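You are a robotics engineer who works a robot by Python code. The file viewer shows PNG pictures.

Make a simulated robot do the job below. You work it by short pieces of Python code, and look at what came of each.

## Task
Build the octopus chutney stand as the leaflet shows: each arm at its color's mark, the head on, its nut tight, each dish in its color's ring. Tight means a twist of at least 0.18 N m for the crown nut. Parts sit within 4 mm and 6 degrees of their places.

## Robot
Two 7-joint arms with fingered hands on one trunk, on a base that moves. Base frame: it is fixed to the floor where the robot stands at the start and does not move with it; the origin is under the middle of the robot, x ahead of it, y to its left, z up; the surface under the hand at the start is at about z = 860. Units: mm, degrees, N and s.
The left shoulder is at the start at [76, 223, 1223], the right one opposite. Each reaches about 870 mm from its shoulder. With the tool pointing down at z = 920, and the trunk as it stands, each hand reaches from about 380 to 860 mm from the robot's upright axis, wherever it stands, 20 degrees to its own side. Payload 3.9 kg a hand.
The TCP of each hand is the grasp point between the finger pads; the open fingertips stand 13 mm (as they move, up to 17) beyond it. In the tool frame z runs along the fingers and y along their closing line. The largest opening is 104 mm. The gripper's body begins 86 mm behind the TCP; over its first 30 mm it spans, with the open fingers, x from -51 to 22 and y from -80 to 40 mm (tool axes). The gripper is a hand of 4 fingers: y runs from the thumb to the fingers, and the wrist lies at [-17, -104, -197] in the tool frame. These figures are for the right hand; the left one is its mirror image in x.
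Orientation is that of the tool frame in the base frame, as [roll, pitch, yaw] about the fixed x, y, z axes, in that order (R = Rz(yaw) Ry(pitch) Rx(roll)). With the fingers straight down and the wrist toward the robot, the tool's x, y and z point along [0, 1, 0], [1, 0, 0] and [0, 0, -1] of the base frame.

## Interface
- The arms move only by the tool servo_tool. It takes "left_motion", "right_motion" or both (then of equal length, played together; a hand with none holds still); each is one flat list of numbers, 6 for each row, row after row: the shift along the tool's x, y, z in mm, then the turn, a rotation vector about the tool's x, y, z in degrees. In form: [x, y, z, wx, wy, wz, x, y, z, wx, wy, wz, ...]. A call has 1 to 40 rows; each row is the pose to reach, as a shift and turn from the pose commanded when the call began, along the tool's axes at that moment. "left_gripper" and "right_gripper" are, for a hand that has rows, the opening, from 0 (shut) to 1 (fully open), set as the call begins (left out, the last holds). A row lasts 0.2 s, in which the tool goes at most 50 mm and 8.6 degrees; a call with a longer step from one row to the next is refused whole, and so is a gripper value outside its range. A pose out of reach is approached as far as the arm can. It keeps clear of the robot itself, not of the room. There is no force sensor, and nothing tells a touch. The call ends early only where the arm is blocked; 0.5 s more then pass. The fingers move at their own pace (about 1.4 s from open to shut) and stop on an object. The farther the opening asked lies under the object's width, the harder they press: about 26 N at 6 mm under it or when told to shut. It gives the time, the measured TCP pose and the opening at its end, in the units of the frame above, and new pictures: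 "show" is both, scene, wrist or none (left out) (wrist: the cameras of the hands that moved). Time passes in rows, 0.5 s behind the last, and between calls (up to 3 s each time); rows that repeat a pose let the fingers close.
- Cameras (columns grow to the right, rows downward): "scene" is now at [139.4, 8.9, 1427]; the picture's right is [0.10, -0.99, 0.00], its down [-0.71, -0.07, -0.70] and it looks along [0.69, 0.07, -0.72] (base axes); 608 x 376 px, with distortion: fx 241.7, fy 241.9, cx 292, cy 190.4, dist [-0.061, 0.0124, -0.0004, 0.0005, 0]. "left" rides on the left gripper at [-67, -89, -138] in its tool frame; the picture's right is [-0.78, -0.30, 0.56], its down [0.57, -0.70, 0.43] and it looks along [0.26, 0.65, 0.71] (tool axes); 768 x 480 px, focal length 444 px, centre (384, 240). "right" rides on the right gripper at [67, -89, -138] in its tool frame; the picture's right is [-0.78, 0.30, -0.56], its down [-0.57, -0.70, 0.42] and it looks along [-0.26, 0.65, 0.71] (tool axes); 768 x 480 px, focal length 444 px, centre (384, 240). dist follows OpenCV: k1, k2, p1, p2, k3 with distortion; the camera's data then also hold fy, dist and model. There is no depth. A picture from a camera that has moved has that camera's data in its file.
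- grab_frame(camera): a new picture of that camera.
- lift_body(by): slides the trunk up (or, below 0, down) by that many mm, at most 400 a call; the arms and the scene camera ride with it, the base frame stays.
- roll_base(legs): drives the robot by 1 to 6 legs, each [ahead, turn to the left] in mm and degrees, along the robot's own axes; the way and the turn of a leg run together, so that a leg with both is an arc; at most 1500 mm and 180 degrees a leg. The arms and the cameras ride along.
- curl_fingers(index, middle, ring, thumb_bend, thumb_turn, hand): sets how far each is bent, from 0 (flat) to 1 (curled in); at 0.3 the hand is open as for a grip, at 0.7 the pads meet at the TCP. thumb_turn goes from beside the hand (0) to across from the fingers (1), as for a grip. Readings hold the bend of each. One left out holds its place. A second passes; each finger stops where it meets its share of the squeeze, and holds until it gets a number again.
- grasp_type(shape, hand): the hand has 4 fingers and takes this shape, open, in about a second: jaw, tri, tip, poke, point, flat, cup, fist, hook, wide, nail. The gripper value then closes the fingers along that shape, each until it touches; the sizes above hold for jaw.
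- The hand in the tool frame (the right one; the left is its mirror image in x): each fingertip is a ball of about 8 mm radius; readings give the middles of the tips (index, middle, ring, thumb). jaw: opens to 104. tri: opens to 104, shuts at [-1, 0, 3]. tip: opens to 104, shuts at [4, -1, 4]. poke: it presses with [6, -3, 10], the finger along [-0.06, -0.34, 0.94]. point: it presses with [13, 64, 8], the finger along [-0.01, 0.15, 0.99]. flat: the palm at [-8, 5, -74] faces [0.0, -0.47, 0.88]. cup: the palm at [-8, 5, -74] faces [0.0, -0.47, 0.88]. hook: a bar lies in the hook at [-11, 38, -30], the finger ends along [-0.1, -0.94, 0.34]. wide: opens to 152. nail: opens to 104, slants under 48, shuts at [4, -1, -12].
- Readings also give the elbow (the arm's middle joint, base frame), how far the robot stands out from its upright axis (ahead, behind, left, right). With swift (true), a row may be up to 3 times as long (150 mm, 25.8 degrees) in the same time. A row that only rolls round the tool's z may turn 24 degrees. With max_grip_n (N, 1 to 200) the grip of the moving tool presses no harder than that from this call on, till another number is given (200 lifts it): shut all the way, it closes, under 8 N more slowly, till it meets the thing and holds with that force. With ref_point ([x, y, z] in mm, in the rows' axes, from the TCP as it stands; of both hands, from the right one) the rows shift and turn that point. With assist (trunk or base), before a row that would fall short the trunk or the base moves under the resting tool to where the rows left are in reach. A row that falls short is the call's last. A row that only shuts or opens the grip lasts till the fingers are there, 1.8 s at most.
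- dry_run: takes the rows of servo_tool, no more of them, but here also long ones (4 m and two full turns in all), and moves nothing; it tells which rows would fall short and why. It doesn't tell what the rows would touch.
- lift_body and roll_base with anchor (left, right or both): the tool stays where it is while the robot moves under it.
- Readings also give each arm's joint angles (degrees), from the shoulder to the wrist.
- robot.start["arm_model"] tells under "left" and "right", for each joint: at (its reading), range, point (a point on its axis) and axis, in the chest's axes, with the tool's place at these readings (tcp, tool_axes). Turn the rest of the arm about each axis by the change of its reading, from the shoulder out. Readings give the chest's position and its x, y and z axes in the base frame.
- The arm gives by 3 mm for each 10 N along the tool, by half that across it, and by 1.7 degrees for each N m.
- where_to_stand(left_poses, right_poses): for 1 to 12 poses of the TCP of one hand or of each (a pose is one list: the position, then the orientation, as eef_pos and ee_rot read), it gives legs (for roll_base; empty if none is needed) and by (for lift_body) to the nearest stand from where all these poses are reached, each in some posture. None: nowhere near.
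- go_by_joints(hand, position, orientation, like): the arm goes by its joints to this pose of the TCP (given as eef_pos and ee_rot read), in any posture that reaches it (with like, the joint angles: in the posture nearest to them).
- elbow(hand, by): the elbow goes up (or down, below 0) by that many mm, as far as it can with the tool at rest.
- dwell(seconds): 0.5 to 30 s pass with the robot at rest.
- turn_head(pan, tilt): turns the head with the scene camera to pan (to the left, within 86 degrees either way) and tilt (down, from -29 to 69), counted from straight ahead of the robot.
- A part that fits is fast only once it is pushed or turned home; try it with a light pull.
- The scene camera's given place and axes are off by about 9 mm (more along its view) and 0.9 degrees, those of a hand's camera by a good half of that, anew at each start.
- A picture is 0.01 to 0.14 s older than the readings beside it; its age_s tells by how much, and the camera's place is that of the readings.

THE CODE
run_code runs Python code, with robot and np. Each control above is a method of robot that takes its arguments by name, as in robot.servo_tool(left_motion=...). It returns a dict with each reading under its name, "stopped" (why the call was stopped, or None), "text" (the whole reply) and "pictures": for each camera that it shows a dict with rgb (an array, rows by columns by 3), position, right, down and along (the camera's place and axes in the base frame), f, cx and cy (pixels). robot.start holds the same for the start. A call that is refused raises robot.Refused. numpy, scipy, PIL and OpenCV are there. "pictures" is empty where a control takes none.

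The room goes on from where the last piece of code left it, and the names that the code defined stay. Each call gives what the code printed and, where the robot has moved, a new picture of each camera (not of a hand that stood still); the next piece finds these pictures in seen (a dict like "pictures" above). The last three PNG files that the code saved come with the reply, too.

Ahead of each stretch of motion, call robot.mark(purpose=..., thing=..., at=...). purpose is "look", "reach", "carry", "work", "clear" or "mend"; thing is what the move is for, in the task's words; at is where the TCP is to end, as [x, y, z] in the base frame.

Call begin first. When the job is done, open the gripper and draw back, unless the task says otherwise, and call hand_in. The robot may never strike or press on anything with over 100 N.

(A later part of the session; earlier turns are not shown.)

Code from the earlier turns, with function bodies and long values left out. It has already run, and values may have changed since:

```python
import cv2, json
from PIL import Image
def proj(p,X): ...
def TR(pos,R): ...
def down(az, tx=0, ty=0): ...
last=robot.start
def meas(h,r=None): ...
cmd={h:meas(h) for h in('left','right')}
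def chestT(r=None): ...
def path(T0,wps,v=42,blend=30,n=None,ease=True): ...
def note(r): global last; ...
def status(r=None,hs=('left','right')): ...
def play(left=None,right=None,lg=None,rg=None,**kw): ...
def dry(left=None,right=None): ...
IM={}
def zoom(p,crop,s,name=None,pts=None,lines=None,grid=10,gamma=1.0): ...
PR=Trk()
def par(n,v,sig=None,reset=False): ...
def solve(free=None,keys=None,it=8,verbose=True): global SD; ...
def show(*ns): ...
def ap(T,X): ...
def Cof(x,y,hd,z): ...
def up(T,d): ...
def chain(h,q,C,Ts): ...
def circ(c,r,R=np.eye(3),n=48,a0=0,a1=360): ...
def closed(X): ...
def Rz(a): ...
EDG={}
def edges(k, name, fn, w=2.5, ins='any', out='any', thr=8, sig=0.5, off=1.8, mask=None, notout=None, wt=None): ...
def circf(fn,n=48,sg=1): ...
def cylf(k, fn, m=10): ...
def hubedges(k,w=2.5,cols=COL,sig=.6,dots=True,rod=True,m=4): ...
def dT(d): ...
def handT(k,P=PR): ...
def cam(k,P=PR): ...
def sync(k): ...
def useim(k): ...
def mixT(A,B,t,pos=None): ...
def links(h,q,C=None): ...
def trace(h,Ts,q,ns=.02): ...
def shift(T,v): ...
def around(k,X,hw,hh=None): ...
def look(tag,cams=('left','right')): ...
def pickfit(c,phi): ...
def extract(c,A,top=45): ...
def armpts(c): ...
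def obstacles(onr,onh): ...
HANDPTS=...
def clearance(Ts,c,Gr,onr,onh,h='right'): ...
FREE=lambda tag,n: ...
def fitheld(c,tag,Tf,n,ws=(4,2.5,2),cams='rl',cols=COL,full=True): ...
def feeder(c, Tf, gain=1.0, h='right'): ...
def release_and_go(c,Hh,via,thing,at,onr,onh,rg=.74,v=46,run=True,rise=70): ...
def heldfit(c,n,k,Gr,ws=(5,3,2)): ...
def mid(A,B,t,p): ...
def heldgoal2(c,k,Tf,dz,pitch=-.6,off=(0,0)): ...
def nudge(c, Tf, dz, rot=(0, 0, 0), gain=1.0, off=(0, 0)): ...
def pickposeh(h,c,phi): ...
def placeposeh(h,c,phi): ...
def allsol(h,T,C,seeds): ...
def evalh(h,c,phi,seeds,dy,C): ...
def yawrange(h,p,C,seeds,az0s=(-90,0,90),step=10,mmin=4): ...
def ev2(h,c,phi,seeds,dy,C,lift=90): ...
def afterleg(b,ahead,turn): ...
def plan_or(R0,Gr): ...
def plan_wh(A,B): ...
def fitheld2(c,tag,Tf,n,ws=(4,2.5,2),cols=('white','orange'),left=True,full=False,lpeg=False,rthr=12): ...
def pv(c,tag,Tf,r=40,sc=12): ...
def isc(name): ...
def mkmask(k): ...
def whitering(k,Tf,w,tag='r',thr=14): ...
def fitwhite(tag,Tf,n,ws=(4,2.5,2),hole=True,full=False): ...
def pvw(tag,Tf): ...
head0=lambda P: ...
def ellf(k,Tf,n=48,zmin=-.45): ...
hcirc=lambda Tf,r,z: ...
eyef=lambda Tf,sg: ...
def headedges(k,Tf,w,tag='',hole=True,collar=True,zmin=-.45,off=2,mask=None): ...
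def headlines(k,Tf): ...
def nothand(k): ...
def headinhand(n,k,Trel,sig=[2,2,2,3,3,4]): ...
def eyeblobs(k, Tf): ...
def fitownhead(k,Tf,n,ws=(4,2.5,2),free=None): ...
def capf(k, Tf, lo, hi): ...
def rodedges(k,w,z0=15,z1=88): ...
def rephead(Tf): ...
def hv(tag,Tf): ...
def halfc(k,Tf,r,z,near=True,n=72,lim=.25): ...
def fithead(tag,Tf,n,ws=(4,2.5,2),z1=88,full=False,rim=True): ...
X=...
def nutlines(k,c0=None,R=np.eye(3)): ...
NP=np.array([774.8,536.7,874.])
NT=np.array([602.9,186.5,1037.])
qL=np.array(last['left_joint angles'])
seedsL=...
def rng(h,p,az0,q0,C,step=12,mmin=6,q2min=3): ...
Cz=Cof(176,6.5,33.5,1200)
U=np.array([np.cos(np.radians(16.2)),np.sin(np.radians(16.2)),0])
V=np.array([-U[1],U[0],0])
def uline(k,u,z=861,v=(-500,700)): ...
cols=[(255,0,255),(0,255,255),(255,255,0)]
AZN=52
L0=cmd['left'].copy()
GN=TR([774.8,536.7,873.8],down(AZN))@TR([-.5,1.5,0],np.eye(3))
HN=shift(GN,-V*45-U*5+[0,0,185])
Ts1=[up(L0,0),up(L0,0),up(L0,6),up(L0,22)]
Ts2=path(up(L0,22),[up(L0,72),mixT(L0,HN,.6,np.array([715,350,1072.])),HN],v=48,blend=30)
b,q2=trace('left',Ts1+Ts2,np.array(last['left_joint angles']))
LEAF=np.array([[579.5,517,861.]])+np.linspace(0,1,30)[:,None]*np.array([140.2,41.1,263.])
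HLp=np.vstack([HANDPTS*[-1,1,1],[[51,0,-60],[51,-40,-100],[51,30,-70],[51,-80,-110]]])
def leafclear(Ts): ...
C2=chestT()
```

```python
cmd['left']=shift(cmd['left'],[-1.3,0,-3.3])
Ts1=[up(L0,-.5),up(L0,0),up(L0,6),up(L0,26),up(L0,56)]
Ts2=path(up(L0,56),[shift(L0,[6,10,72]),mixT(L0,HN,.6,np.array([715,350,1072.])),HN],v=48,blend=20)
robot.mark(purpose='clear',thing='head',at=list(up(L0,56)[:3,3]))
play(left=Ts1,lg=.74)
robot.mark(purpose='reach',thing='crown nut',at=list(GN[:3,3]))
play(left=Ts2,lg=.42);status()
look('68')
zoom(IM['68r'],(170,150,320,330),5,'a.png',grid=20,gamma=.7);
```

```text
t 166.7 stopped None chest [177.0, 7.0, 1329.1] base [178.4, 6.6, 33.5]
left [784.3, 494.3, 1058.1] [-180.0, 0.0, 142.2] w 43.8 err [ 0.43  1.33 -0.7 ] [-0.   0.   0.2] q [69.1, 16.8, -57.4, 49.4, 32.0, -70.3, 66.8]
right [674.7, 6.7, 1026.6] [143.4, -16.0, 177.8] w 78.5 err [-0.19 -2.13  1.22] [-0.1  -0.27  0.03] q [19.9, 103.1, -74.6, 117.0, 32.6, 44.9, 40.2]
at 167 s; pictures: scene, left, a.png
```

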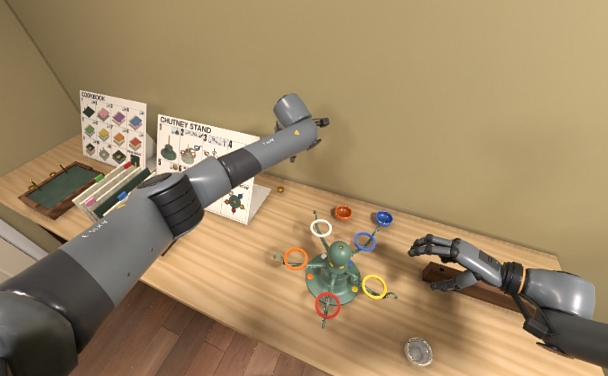

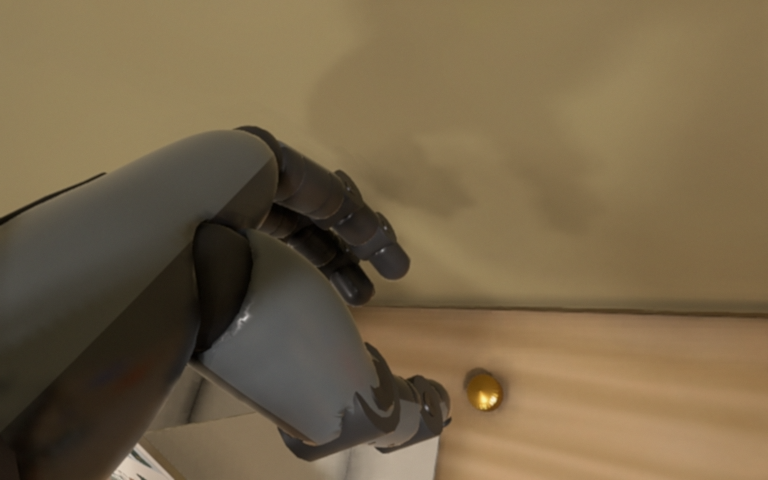

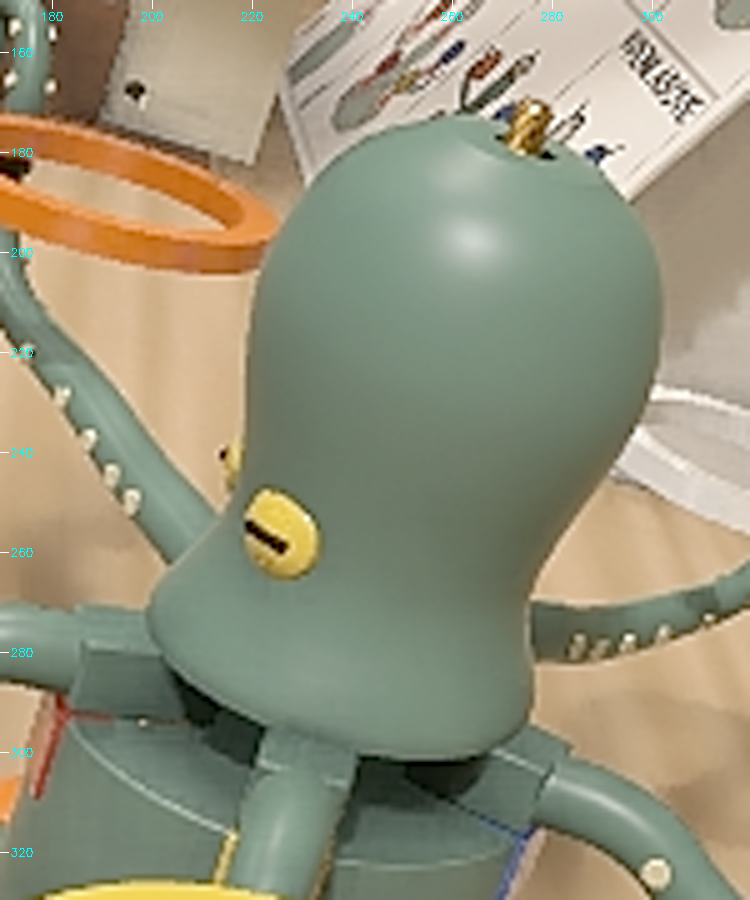

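```python
uvz=lambda X:np.c_[X@U,X@V,X[:,2]].round().tolist()
print(uvz(links('left',np.array(last['left_joint angles']))),last['left_elbow'],uvz(LEAF[[0,-1]]))
par('nutg',[12.6,2.,11.5],[1,1.5,2],reset=True)     # radius, rim's lower and upper edge over its foot
par('nut0',[774.8,536.7,861],[3,3,.7],reset=True)
nut0=lambda P:TR(P['nut0'],np.eye(3))
def nutc(Tf,j):return lambda P:(ap(Tf(P),[0,0,P['nutg'][j]])[0],P['nutg'][0],Tf(P)[:3,:3])
def nutedges(k,Tf,w,cls='brass',mask=None,lower=True,off=1.8,sig=.6):
    r=lambda P:P['nutg'][0]
    o=[edges(k,'nut_t',halfc(k,Tf,r,lambda P:P['nutg'][2],near=False,n=40,lim=0),w,ins=cls,notout=cls,sig=sig,mask=mask,off=off)]
    if lower:o.append(edges(k,'nut_b',halfc(k,Tf,r,lambda P:P['nutg'][1],near=True,n=40,lim=0),w,ins=cls,notout=cls,sig=sig*1.3,mask=mask,off=off))
    o.append(edges(k,'nut_s',cylf(k,lambda P:(ap(Tf(P),[0,0,P['nutg'][1]+2])[0],ap(Tf(P),[0,0,P['nutg'][2]-2])[0],P['nutg'][0]),m=3),w,ins=cls,notout=cls,sig=sig,mask=mask,off=off))
    return o
def nutlines(k,Tf):
    c=cam(k);return [proj(c,closed(circ(*nutc(Tf,j)(PR)))) for j in(1,2)]
for w in(3,2):
    o=[nutedges(k,nut0,w,cls='peg') for k in('68l','60l','68r','14r','46l')]
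    solve(free=['nut0','nutg','e_68l','e_68r'],it=3,verbose=False)
print(o);show('nut0','nutg','e_68l')
t=[zoom(IM[k],around(k,X,26),9,lines=nutlines(k,nut0),grid=10,gamma=.7) for k in('68l','60l','68r')]+[zoom(IM['68l'],around('68l',X,26),9,grid=10,gamma=.7)]
Image.fromarray(np.hstack([x[:440,:440] for x in t])).save('a.png')
```

```text
[[191.0, 193.0, 1342.0], [454.0, 276.0, 1250.0], [564.0, 257.0, 1232.0], [776.0, 163.0, 1222.0], [798.0, 209.0, 1256.0], [825.0, 229.0, 1212.0], [892.0, 257.0, 1059.0]] [358.6, 393.4, 1246.6] [[701.0, 335.0, 861.0], [847.0, 335.0, 1124.0]]
[[19, 18, 0], [13, 6, 2], [11, 15, 5], [13, 16, 4], [12, 10, 0]]
nut0 [774.9  536.99 861.18] +- [0.27 0.18 0.61]
nutg [12.5   2.11 12.76] +- [0.11 0.66 0.65]
e_68l [ 0.46  0.74 -0.48 -0.07  0.06  0.01] +- [0.41 0.4  0.61 0.1  0.1  0.11]
at 167 s; pictures: a.png
```

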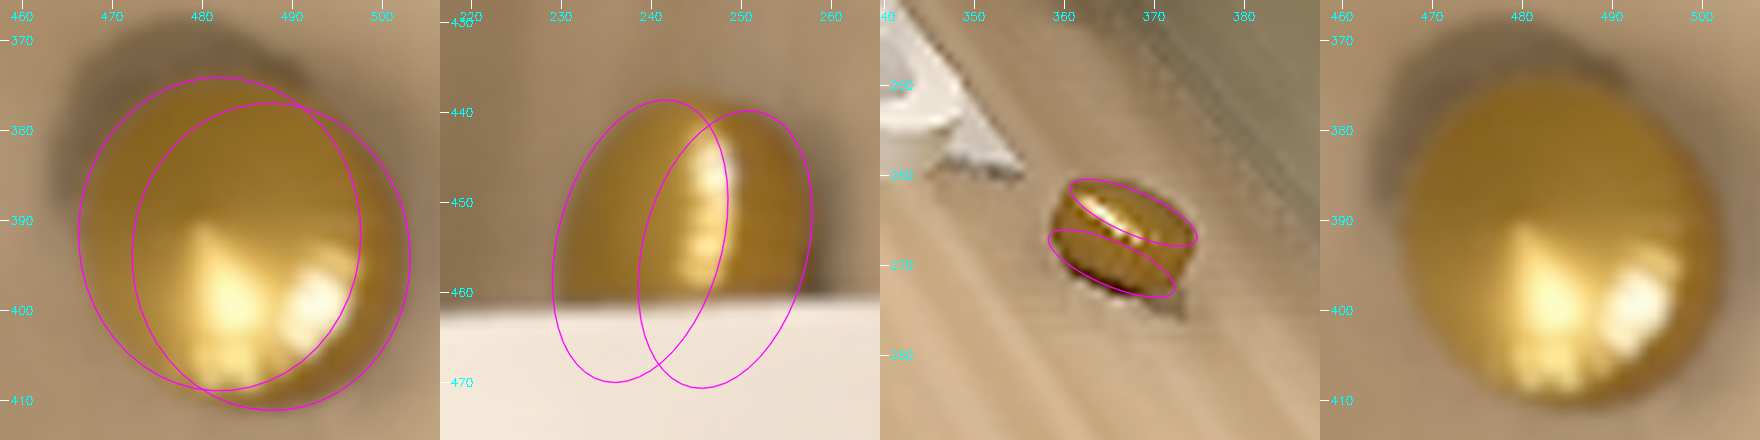

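```python
sync('68l');zb=last['chest position'][2];mL=meas('left')
r=note(robot.lift_body(by=-130,anchor='right'));print(r['stopped'])
cmd['left']=shift(cmd['left'],meas('left')[:3,3]-mL[:3,3]);cmd['right']=meas('right');status()
GN=TR(PR['nut0']+[0,0,12.8],down(AZN))@TR([-.5,1.5,0],np.eye(3))
Ts=path(cmd['left'],[up(GN,24)],v=22)
d=dry(left=Ts+[GN])['text'];print(len(Ts),d[:100])
if 'every row' in d:
    play(left=Ts);status(hs=['left']);look('69',('left',))
    zoom(IM['69l'],(330,240,530,440),5,'a.png',lines=nutlines('69l',nut0),grid=20,gamma=.7);print(last['left_fingertips'])
```

```text
sync left [ 1.31  1.19 -0.09] [ 0.04 -0.02  0.15]
None
t 169.2 stopped None chest [177.0, 5.5, 1201.6] base [178.4, 6.6, 33.5]
left [785.3, 495.1, 930.3] [-180.0, 0.0, 142.1] w 43.8 err [-0.88  0.15 -0.61] [-0.04  0.02 -0.05] q [69.2, 16.9, -58.0, 49.3, 32.5, -70.0, 66.9]
right [674.7, 8.4, 1027.0] [143.4, -16.0, 177.8] w 78.5 err [0. 0. 0.] [0. 0. 0.] q [25.6, 123.6, -70.1, 129.1, 34.5, 48.3, 52.3]
3 every row is in reach
left fingertips at the last pose, as now bent (base frame): [[800.0, 555.0, 86
t 170.2 stopped None chest [177.0, 5.6, 1201.6] base [178.4, 6.6, 33.5]
left [774.9, 537.9, 893.5] [-180.0, 0.1, 142.1] w 43.8 err [-1.32  0.03 -4.48] [-0.06 -0.08  0.1 ] q [68.0, 16.4, -58.5, 41.0, 33.6, -62.1, 62.9]
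[[-10.2, 30.2, 4.2], [10.8, 29.5, 4.0], [30.1, -6.7, -53.8], [0.0, -31.2, 2.4]]
at 170 s; pictures: scene, left, a.png
```

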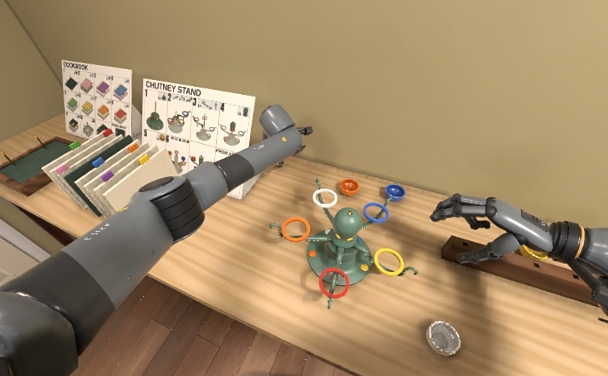

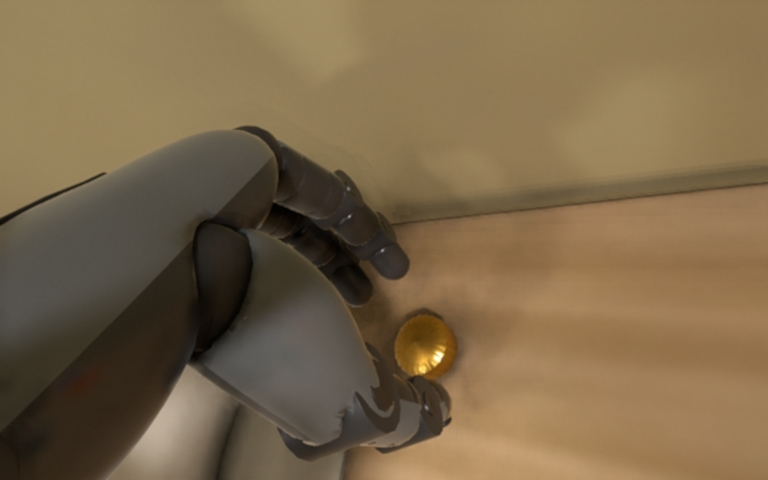

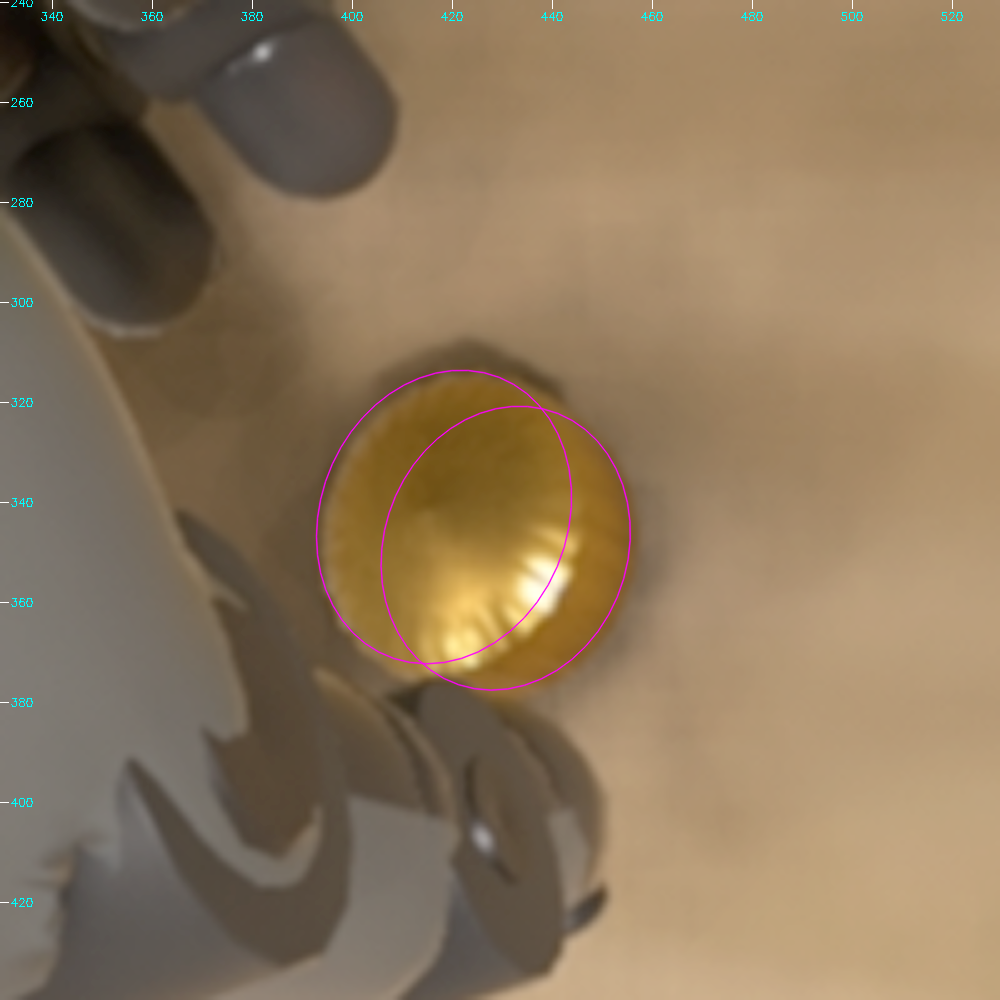

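```python
for w in(3,2):
    o=nutedges('69l',nut0,w,cls='peg',mask=lambda e,X:e[:,1]<372,off=2.2)
    solve(free=['nut0','nutg','e_68l','e_69l'],it=3,verbose=False)
print(o);show('nut0','nutg','e_69l')
sync('69l');GN=TR(PR['nut0']+[0,0,12.8],down(AZN))@TR([-.3,1.2,0],np.eye(3));print(GN[:3,3])
play(left=path(cmd['left'],[GN],v=9));status(hs=['left'])
r=play(left=[GN]*7,lg=0.0,max_grip_n=14);print(r['left_gripper_width'],r['left_fingertips'],r['left_bend']);status(hs=['left'])
look('70',('left',))
zoom(IM['70l'],(330,240,530,440),5,'a.png',lines=nutlines('70l',nut0),grid=20,gamma=.7);
```

```text
[19, 13, 3]
nut0 [774.9  537.02 861.21] +- [0.21 0.17 0.61]
nutg [12.73  2.43 12.45] +- [0.09 0.64 0.63]
e_69l [ 0.39  0.76 -0.06 -0.01  0.01 -0.  ] +- [0.27 0.31 0.5  0.11 0.11 0.11]
sync left [-0.43  0.34 -3.84] [-0.09 -0.04  0.06]
[775.87 537.78 874.01]
t 171.1 stopped None chest [177.0, 5.5, 1201.6] base [178.4, 6.6, 33.5]
left [773.8, 536.9, 876.3] [-180.0, 0.0, 142.2] w 43.8 err [-2.07 -0.88  2.29] [-0.   0.   0.2] q [67.1, 15.0, -59.2, 38.7, 32.8, -60.0, 63.6]
17.8 [[-7.8, 16.9, 4.2], [10.8, 16.4, 3.1], [30.0, -5.3, -64.4], [0.0, -16.9, 3.2]] [0.63, 0.64, 1.0, 0.63, 1.0]
t 173.8 stopped None chest [177.0, 5.5, 1201.6] base [178.4, 6.6, 33.5]
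left [773.9, 536.7, 876.2] [-180.0, 0.0, 142.1] w 17.8 err [-1.97 -1.08  2.19] [-0.   0.   0.1] q [67.1, 15.0, -59.2, 38.7, 32.8, -59.9, 63.6]
at 174 s; pictures: scene, left, a.png
```

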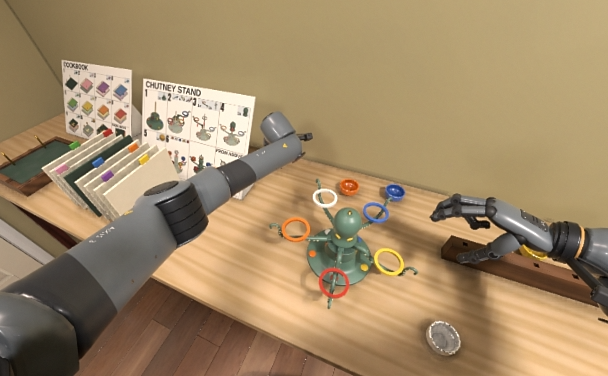

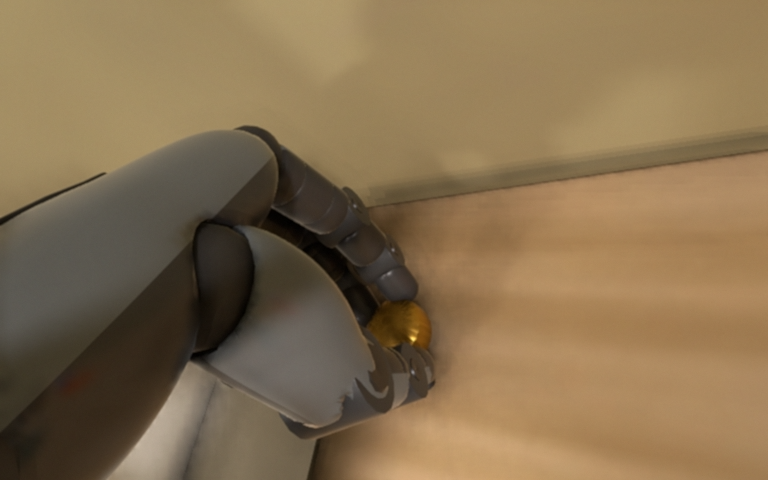

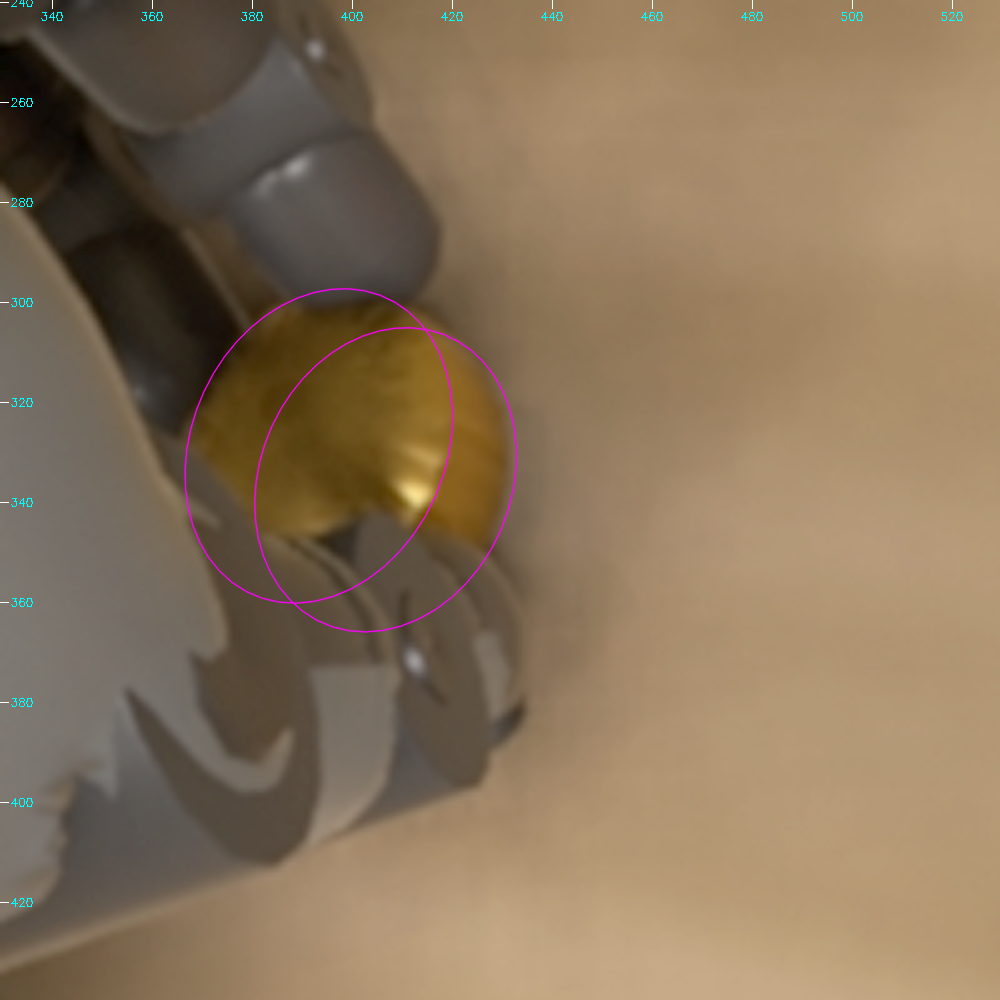

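```python
robot.mark(purpose='carry',thing='crown nut',at=list(NT))
T0=cmd['left'].copy()
Ts=[up(T0,3),up(T0,10)]+path(up(T0,10),[shift(T0,-V*48-U*8+[0,0,50])],v=22,ease=False)
play(left=Ts);status(hs=['left']);print(last['left_fingertips'])
look('71',('left',))
a=IM['70l']['rgb'];b=IM['71l']['rgb']
Image.fromarray(np.hstack([zoom(a,(350,270,460,380),6,grid=20,gamma=.7),zoom(b,(350,270,460,380),6,grid=20,gamma=.7)])).save('a.png')
```

```text
t 175.2 stopped None chest [176.9, 5.2, 1201.6] base [178.4, 6.6, 33.5]
left [781.4, 489.1, 924.9] [179.9, 0.0, 142.2] w 17.8 err [-0.18 -0.36  0.89] [ 0.08 -0.06  0.2 ] q [67.3, 17.0, -56.4, 51.8, 30.1, -71.3, 67.6]
[[-7.8, 16.9, 4.2], [10.8, 16.4, 3.1], [30.0, -5.3, -64.4], [0.0, -16.9, 3.2]]
at 175 s; pictures: scene, left, a.png
```

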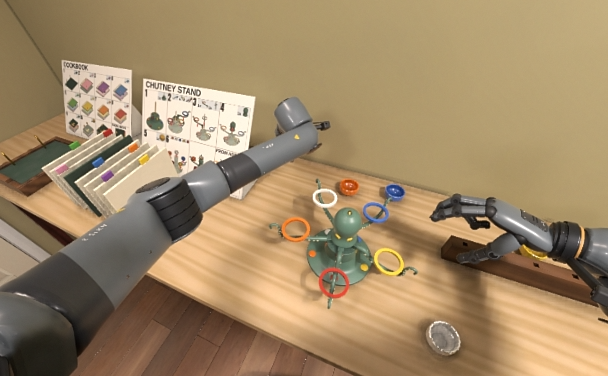

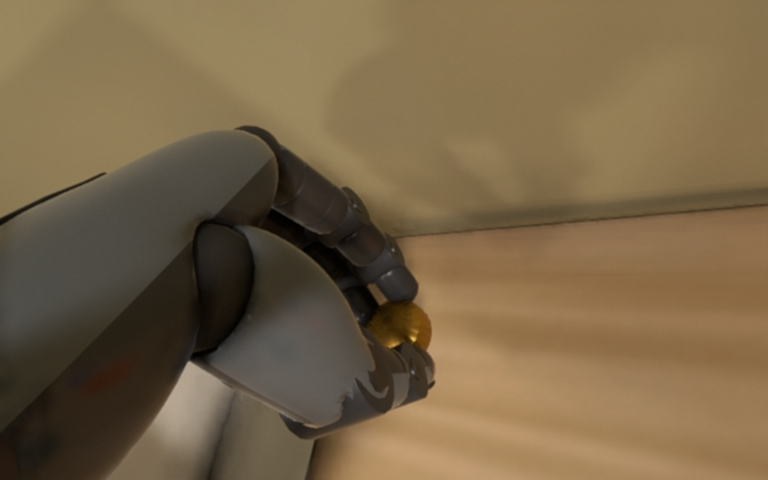

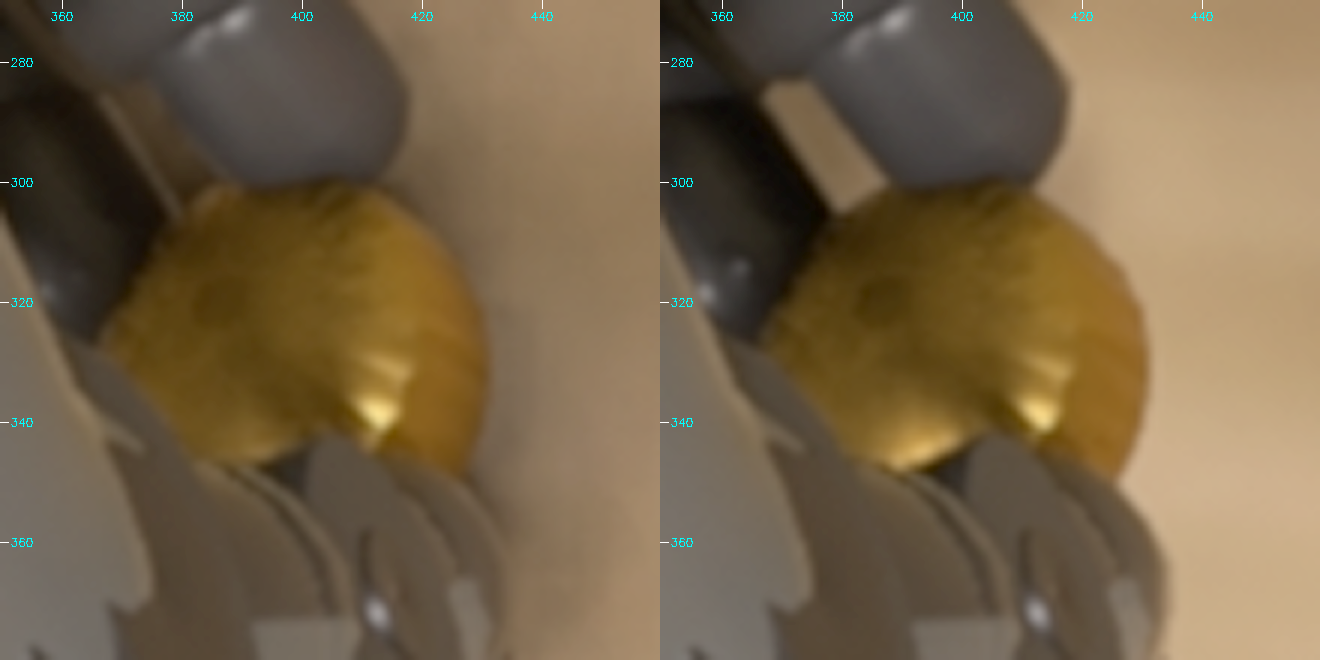

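```python
par('nut1',PR['nut0'].copy(),[2,2,.3],reset=True);nut1=lambda P:TR(P['nut1'],np.eye(3))
nm=lambda e,X:(e[:,1]<346)&(e[:,0]>368)
for w in(3,2):
    o=nutedges('70l',nut1,w,cls='peg',mask=nm,off=2.2);useim('70l')
    solve(free=['nut1'],it=3,verbose=False)
Nrel=np.linalg.inv(handT('70l'))@nut1(PR);print(o,PR['nut1']-PR['nut0'],Nrel[:3,3])
mL=meas('left')
r=note(robot.lift_body(by=130,anchor='right'));print(r['stopped'])
cmd['left']=meas('left');cmd['right']=meas('right');status()
RT=np.array([602.9,186.5,1034.2])
L0=cmd['left'].copy();HT=TR(RT+[0,0,8],down(30))@TR(-Nrel[:3,3],np.eye(3))
Ts=path(L0,[mixT(L0,HT,.5,np.array([700,330,1078.])),up(HT,14),HT],v=44,blend=30)
print(len(Ts),HT[:3,3],dry(left=Ts)['text'][:100]);b,q2=trace('left',Ts,np.array(last['left_joint angles']));print(b.T[:2],q2.round());print(np.array([T[:3,3] for T in Ts]).round().T)
```

```text
[3, 9, 2] [-0.22  0.5  -0.02] [ 1.21  0.99 14.67]
None
t 177.8 stopped None chest [177.1, 5.8, 1328.3] base [178.4, 6.6, 33.5]
left [780.3, 488.9, 1054.2] [-180.0, 0.0, 142.1] w 17.8 err [0. 0. 0.] [0. 0. 0.] q [68.0, 17.8, -57.7, 52.4, 31.5, -71.3, 68.1]
right [675.4, 8.1, 1026.0] [143.4, -16.0, 177.8] w 78.5 err [0. 0. 0.] [0. 0. 0.] q [21.1, 103.1, -75.9, 117.1, 32.7, 44.9, 40.0]
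10 [ 602.65  184.95 1056.87] every row is in reach
left fingertips at the last pose, as now bent (base frame): [[621.0, 187.0, 10
[[ 0  0  0  0  0  0  0  0  0  0]
 [41 35 31 27 24 21 19 17 15 17]] [ 57.  26. -75. 119.  24. -98.  91.]
[[ 771.  752.  733.  714.  694.  670.  647.  623.  606.  603.]
 [ 470.  433.  395.  358.  321.  286.  251.  216.  190.  185.]
 [1057. 1063. 1068. 1074. 1077. 1076. 1074. 1072. 1068. 1057.]]
at 178 s; pictures: scene, left
```

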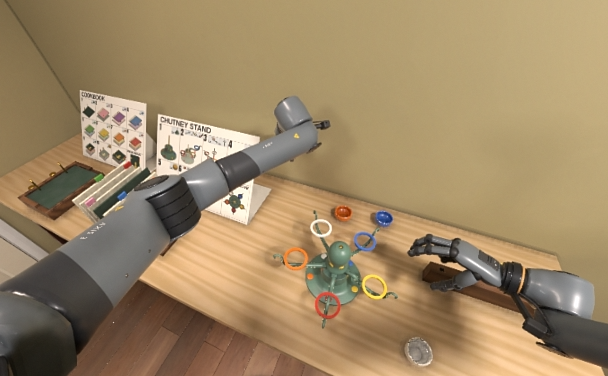

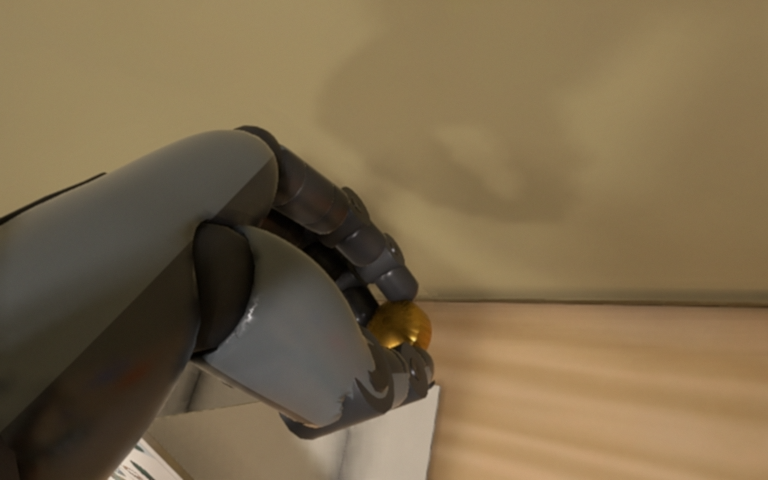

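```python
play(left=Ts+[Ts[-1]]);status()
look('72')
def nutinhand(n,k,Trel,sig=[1,1,1,2,2,.01]):
    par(n,np.zeros(6),sig,reset=True);useim(k);Trel=Trel.copy();Cc=TR([0,0,11],np.eye(3));Ci=np.linalg.inv(Cc)
    return lambda P:handT(k,P)@Trel@Cc@dT(P[n])@Ci
n72=nutinhand('n72','72l',Nrel);useim('72r')
hs_=lambda P:TR([P['hub'][0],P['hub'][1],1027.3],Rz(203))
zoom(IM['72l'],(340,260,560,460),4.6,'a.png',lines=nutlines('72l',n72)+headlines('72l',hs_),grid=20,gamma=.7)
zoom(IM['72r'],around('72r',RT,45),11,'b.png',lines=nutlines('72r',n72),grid=10,gamma=.7);
```

```text
t 180.1 stopped None chest [177.0, 5.7, 1328.3] base [178.4, 6.6, 33.5]
left [602.5, 185.3, 1057.7] [179.9, 0.0, 120.2] w 17.6 err [-0.15  0.35  0.83] [ 0.05 -0.09  0.2 ] q [48.6, 21.3, -69.4, 117.7, 16.2, -101.6, 83.9]
right [675.7, 8.0, 1026.6] [143.4, -16.0, 177.8] w 78.5 err [ 0.3 -0.1  0.6] [0. 0. 0.] q [21.1, 103.1, -75.8, 117.1, 32.8, 44.9, 40.0]
at 180 s; pictures: scene, left, a.png, b.png
```

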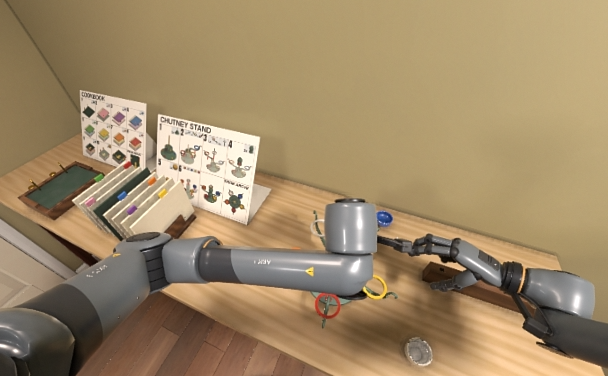

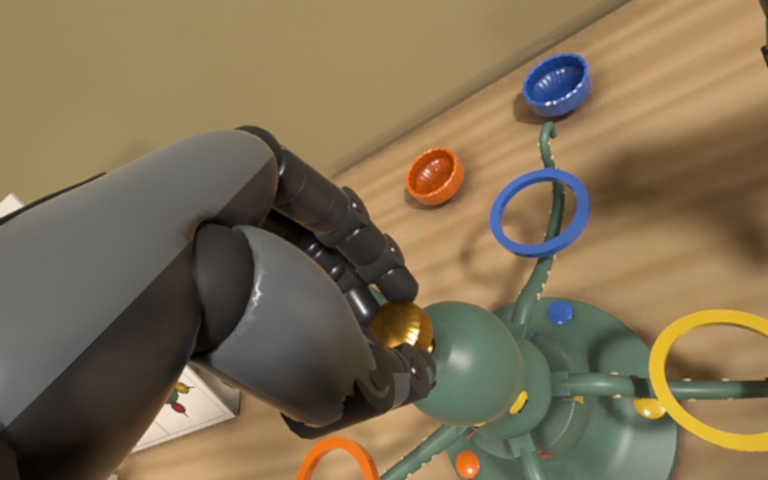

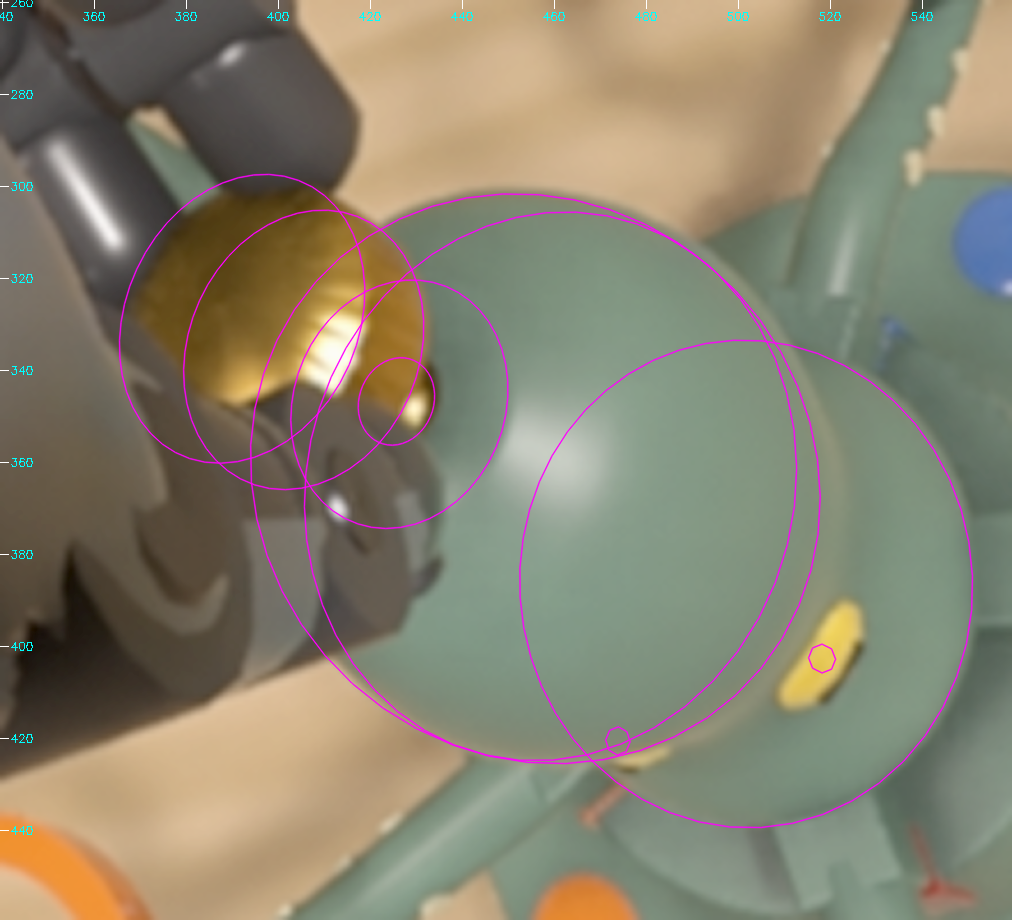

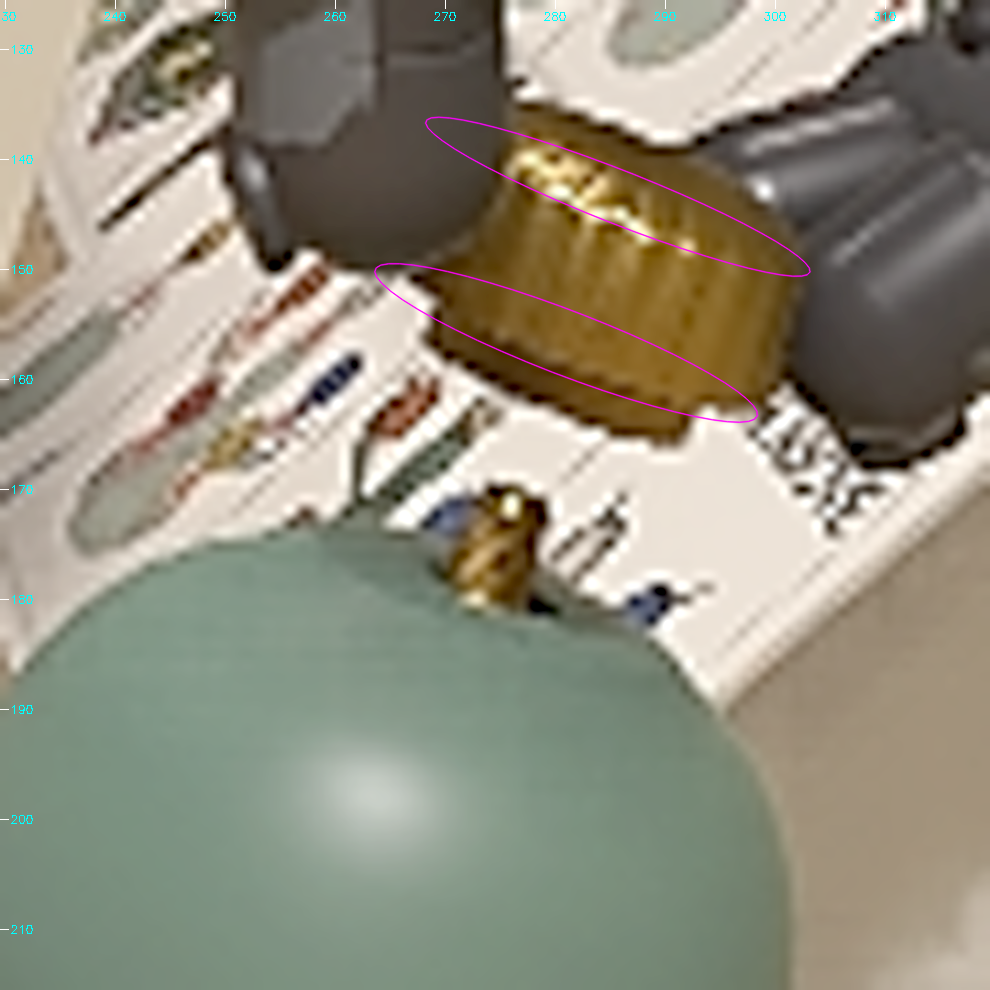

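```python
par('nutf',[8.8],[1],reset=True);par('hd1',np.zeros(6),[.4,.4,1,.3,.3,3],reset=True)
head1=lambda P:TR([P['hub'][0],P['hub'][1],1027.3],Rz(203))@dT(P['hd1'])
def nutmask(k):
    im=IM[k]['rgb'];hsv=cv2.cvtColor(im,cv2.COLOR_RGB2HSV);M=((hsv[...,1]<70)&(hsv[...,2]<125)&~isc('green')(im.reshape(-1,3).astype(float)).reshape(480,768)).astype(np.uint8)
    M=cv2.morphologyEx(M,cv2.MORPH_OPEN,np.ones((4,4)));M=cv2.dilate(M,np.ones((5,5)))
    return lambda e,X:M[np.clip(e[:,1].round().astype(int),0,479),np.clip(e[:,0].round().astype(int),0,767)]==0
def fitnut(tag,Tf,n,ws=(3,2,1.5),full=False,foot=True,left=True):
    kl,kr=tag+'l',tag+'r';useim(kr)
    for w in ws:
        o=[]
        if left:
            o+=[nutedges(kl,Tf,w,cls='peg',mask=lambda e,X:(e[:,1]<346)&(e[:,0]>372)&nutmask(kl)(e,X),off=2.2),
              edges(kl,'hell',ellf(kl,head1,zmin=-.1),w,ins='green',notout='green',sig=.7,off=2,mask=nothand(kl)),
              edges(kl,'hcol',circf(hcirc(head1,lambda P:P['hdg'][3],lambda P:-P['hdg'][4]),72),w,ins='green',sig=.7,off=2,thr=10,mask=lambda e,X:e[:,0]>proj(cam(kl),ap(head1(PR),[0,0,-84]))[0,0]+22),
              hubedges(kl,w,cols=[],dots=True,rod=False)]
        m=nutmask(kr)
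        o+=[edges(kr,'hell',capf(kr,head1,0,.88),w,ins='green',notout='green',sig=.6,off=2,mask=m),hubedges(kr,w,cols=[],dots=True,rod=False),
            edges(kr,'nut_s',cylf(kr,lambda P:(ap(Tf(P),[0,0,P['nutg'][1]+.7])[0],ap(Tf(P),[0,0,P['nutg'][2]-2])[0],P['nutg'][0]),m=6),w,ins='peg',notout='peg',sig=.5,mask=m,off=1.8),
            edges(kr,'nut_b',halfc(kr,Tf,lambda P:P['nutg'][0],lambda P:P['nutg'][1],n=60,lim=0),min(w,1.5),ins='peg',notout='peg',sig=.7,mask=m,off=1.5)]
        if foot:o+=[edges(kr,'nut_f',halfc(kr,Tf,lambda P:P['nutf'][0],lambda P:0,n=40,lim=-.05),w,ins='peg',notout='peg',sig=.5,mask=m,off=1.5)]
        solve(free=FREE(tag,n)+['hd1','nutf'],it=3,verbose=False)
    if full:solve(it=2)
    print(o,PR[n],SD[n]);return repnut(Tf)
def repnut(Tf):
    T=Tf(PR);H=head1(PR);print('nut foot - rod axis',(T[:2,3]-PR['hub'][:2]).round(2),'- head axis',(T[:2,3]-H[:2,3]).round(2),'over head top',round(T[2,3]-H[2,3],2),'tilt',np.degrees(np.arcsin(T[:2,2])).round(2));return T
T=fitnut('72',n72,'n72',full=True);show('nutg','nutf','hd1','e_72l','e_72r')
def nv(tag,Tf,left=True):
    E=lambda k:np.vstack([v for (kk,nm),v in EDG.items() if kk==k])
    if left:zoom(IM[tag+'l'],(340,260,560,460),4.6,'a.png',lines=nutlines(tag+'l',Tf)+headlines(tag+'l',head1),pts=E(tag+'l'),grid=20,gamma=.7)
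    k=tag+'r';zoom(IM[k],around(k,RT+[0,0,3],36),13,'b.png',lines=nutlines(k,Tf)+[proj(cam(k),closed(circ(Tf(PR)[:3,3],PR['nutf'][0],Tf(PR)[:3,:3]))),proj(cam(k),np.array([[*PR['hub'][:2],z] for z in(1020,1034.2)]))]+headlines(k,head1)[2:4],pts=E(k),grid=10,gamma=.7)
nv('72',n72)
```

```text
worst [(('x', 'block_on_rack'), 2.9), (('70l', 'nut_t'), 2.5), (('70l', 'nut_s'), 2.2), (('49r', 'k_peg'), 1.8), (('72l', 'nut_s'), 1.8), (('72r', 'nut_b'), 1.8), (('48r', 'kring0orange'), 1.7), (('56r', 'holewhite'), 1.6)]
[[2, 8, 2], 7, 22, [14, 0, 2, 8, 0, 2], 33, [23, 8, 2, 8, 0, 0], 3, 7, 18] [-0.02 -0.51 -0.98  0.89  0.02 -0.  ] [0.22 0.37 0.46 1.46 1.22 0.01]
nut foot - rod axis [ 0.07 -0.38] - head axis [-0.53 -0.42] over head top 14.62 tilt [-0.52 -0.92]
nutg [12.74  3.51 13.16] +- [0.08 0.28 0.36]
nutf [8.6] +- [0.34]
hd1 [-0.57  0.2  -0.   -0.03  0.06  0.  ] +- [0.22 0.27 0.36 0.19 0.19 3.  ]
e_72l [ 0.36  0.02  0.25 -0.06 -0.01  0.02] +- [0.3  0.29 0.42 0.09 0.09 0.11]
e_72r [ 0.29 -0.47  0.34  0.1   0.02  0.01] +- [0.35 0.4  0.52 0.09 0.09 0.09]
at 180 s; pictures: a.png, b.png
```

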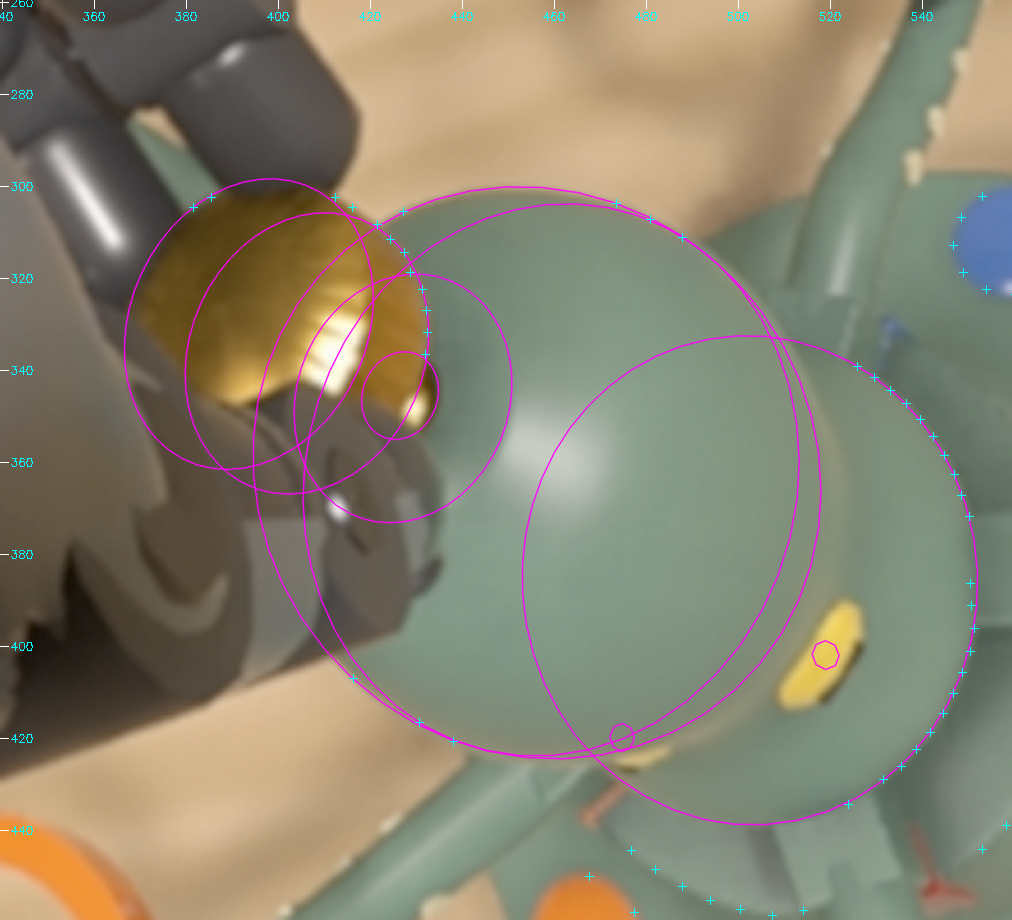

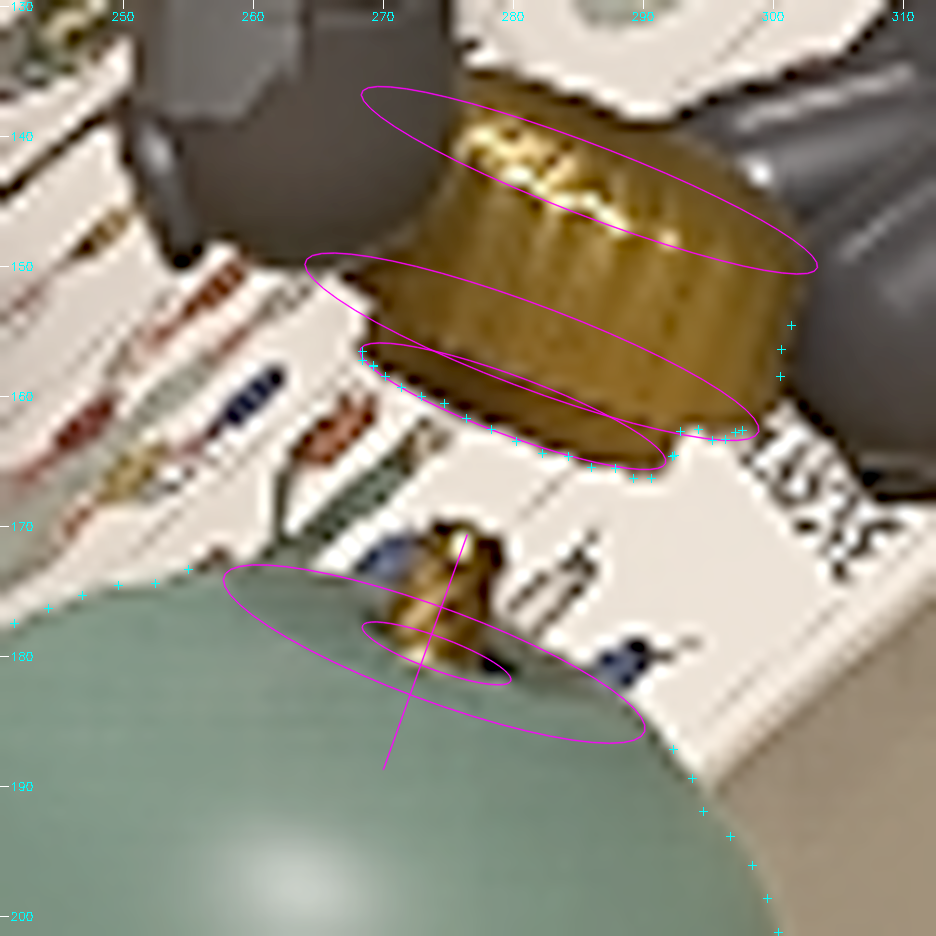

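```python
sync('72l');T0=cmd['left'].copy();G=shift(T0,[0,.35,0])
play(left=[up(G,-z) for z in(3,6,8,9.3,10.2)])
look('73');n73=nutinhand('n73','73l',np.linalg.inv(handT('72l'))@n72(PR),[.5,.5,.8,1.5,1.5,.01])
T=fitnut('73',n73,'n73');status(hs=['left']);nv('73',n73);print(handT('73l')[:3,3]-handT('72l')[:3,3])
zoom(IM['73r'],around('73r',RT+[0,0,3],36),13,'c.png',grid=10,gamma=.7);
```

```text
sync left [ 0.27 -0.09  0.7 ] [ 0.03 -0.16  0.13]
[[2, 9, 0], 5, 21, [18, 0, 2, 10, 0, 4], 34, [23, 9, 2, 8, 0, 0], 3, 10, 14] [-0.23  0.18  0.02 -0.7  -0.16 -0.  ] [0.14 0.27 0.36 1.11 0.87 0.01]
nut foot - rod axis [0.34 0.14] - head axis [-0.29  0.19] over head top 4.7 tilt [-0.26 -0.12]
t 181.5 stopped None chest [176.8, 5.5, 1328.3] base [178.4, 6.6, 33.5]
left [602.8, 184.3, 1047.6] [-180.0, 0.1, 120.2] w 17.6 err [-0.12 -0.91  0.23] [-0.12  0.11  0.07] q [47.9, 21.5, -70.2, 116.9, 15.5, -100.3, 84.1]
[ 0.48  0.43 -9.9 ]
at 181 s; pictures: scene, left, a.png, b.png, c.png
```

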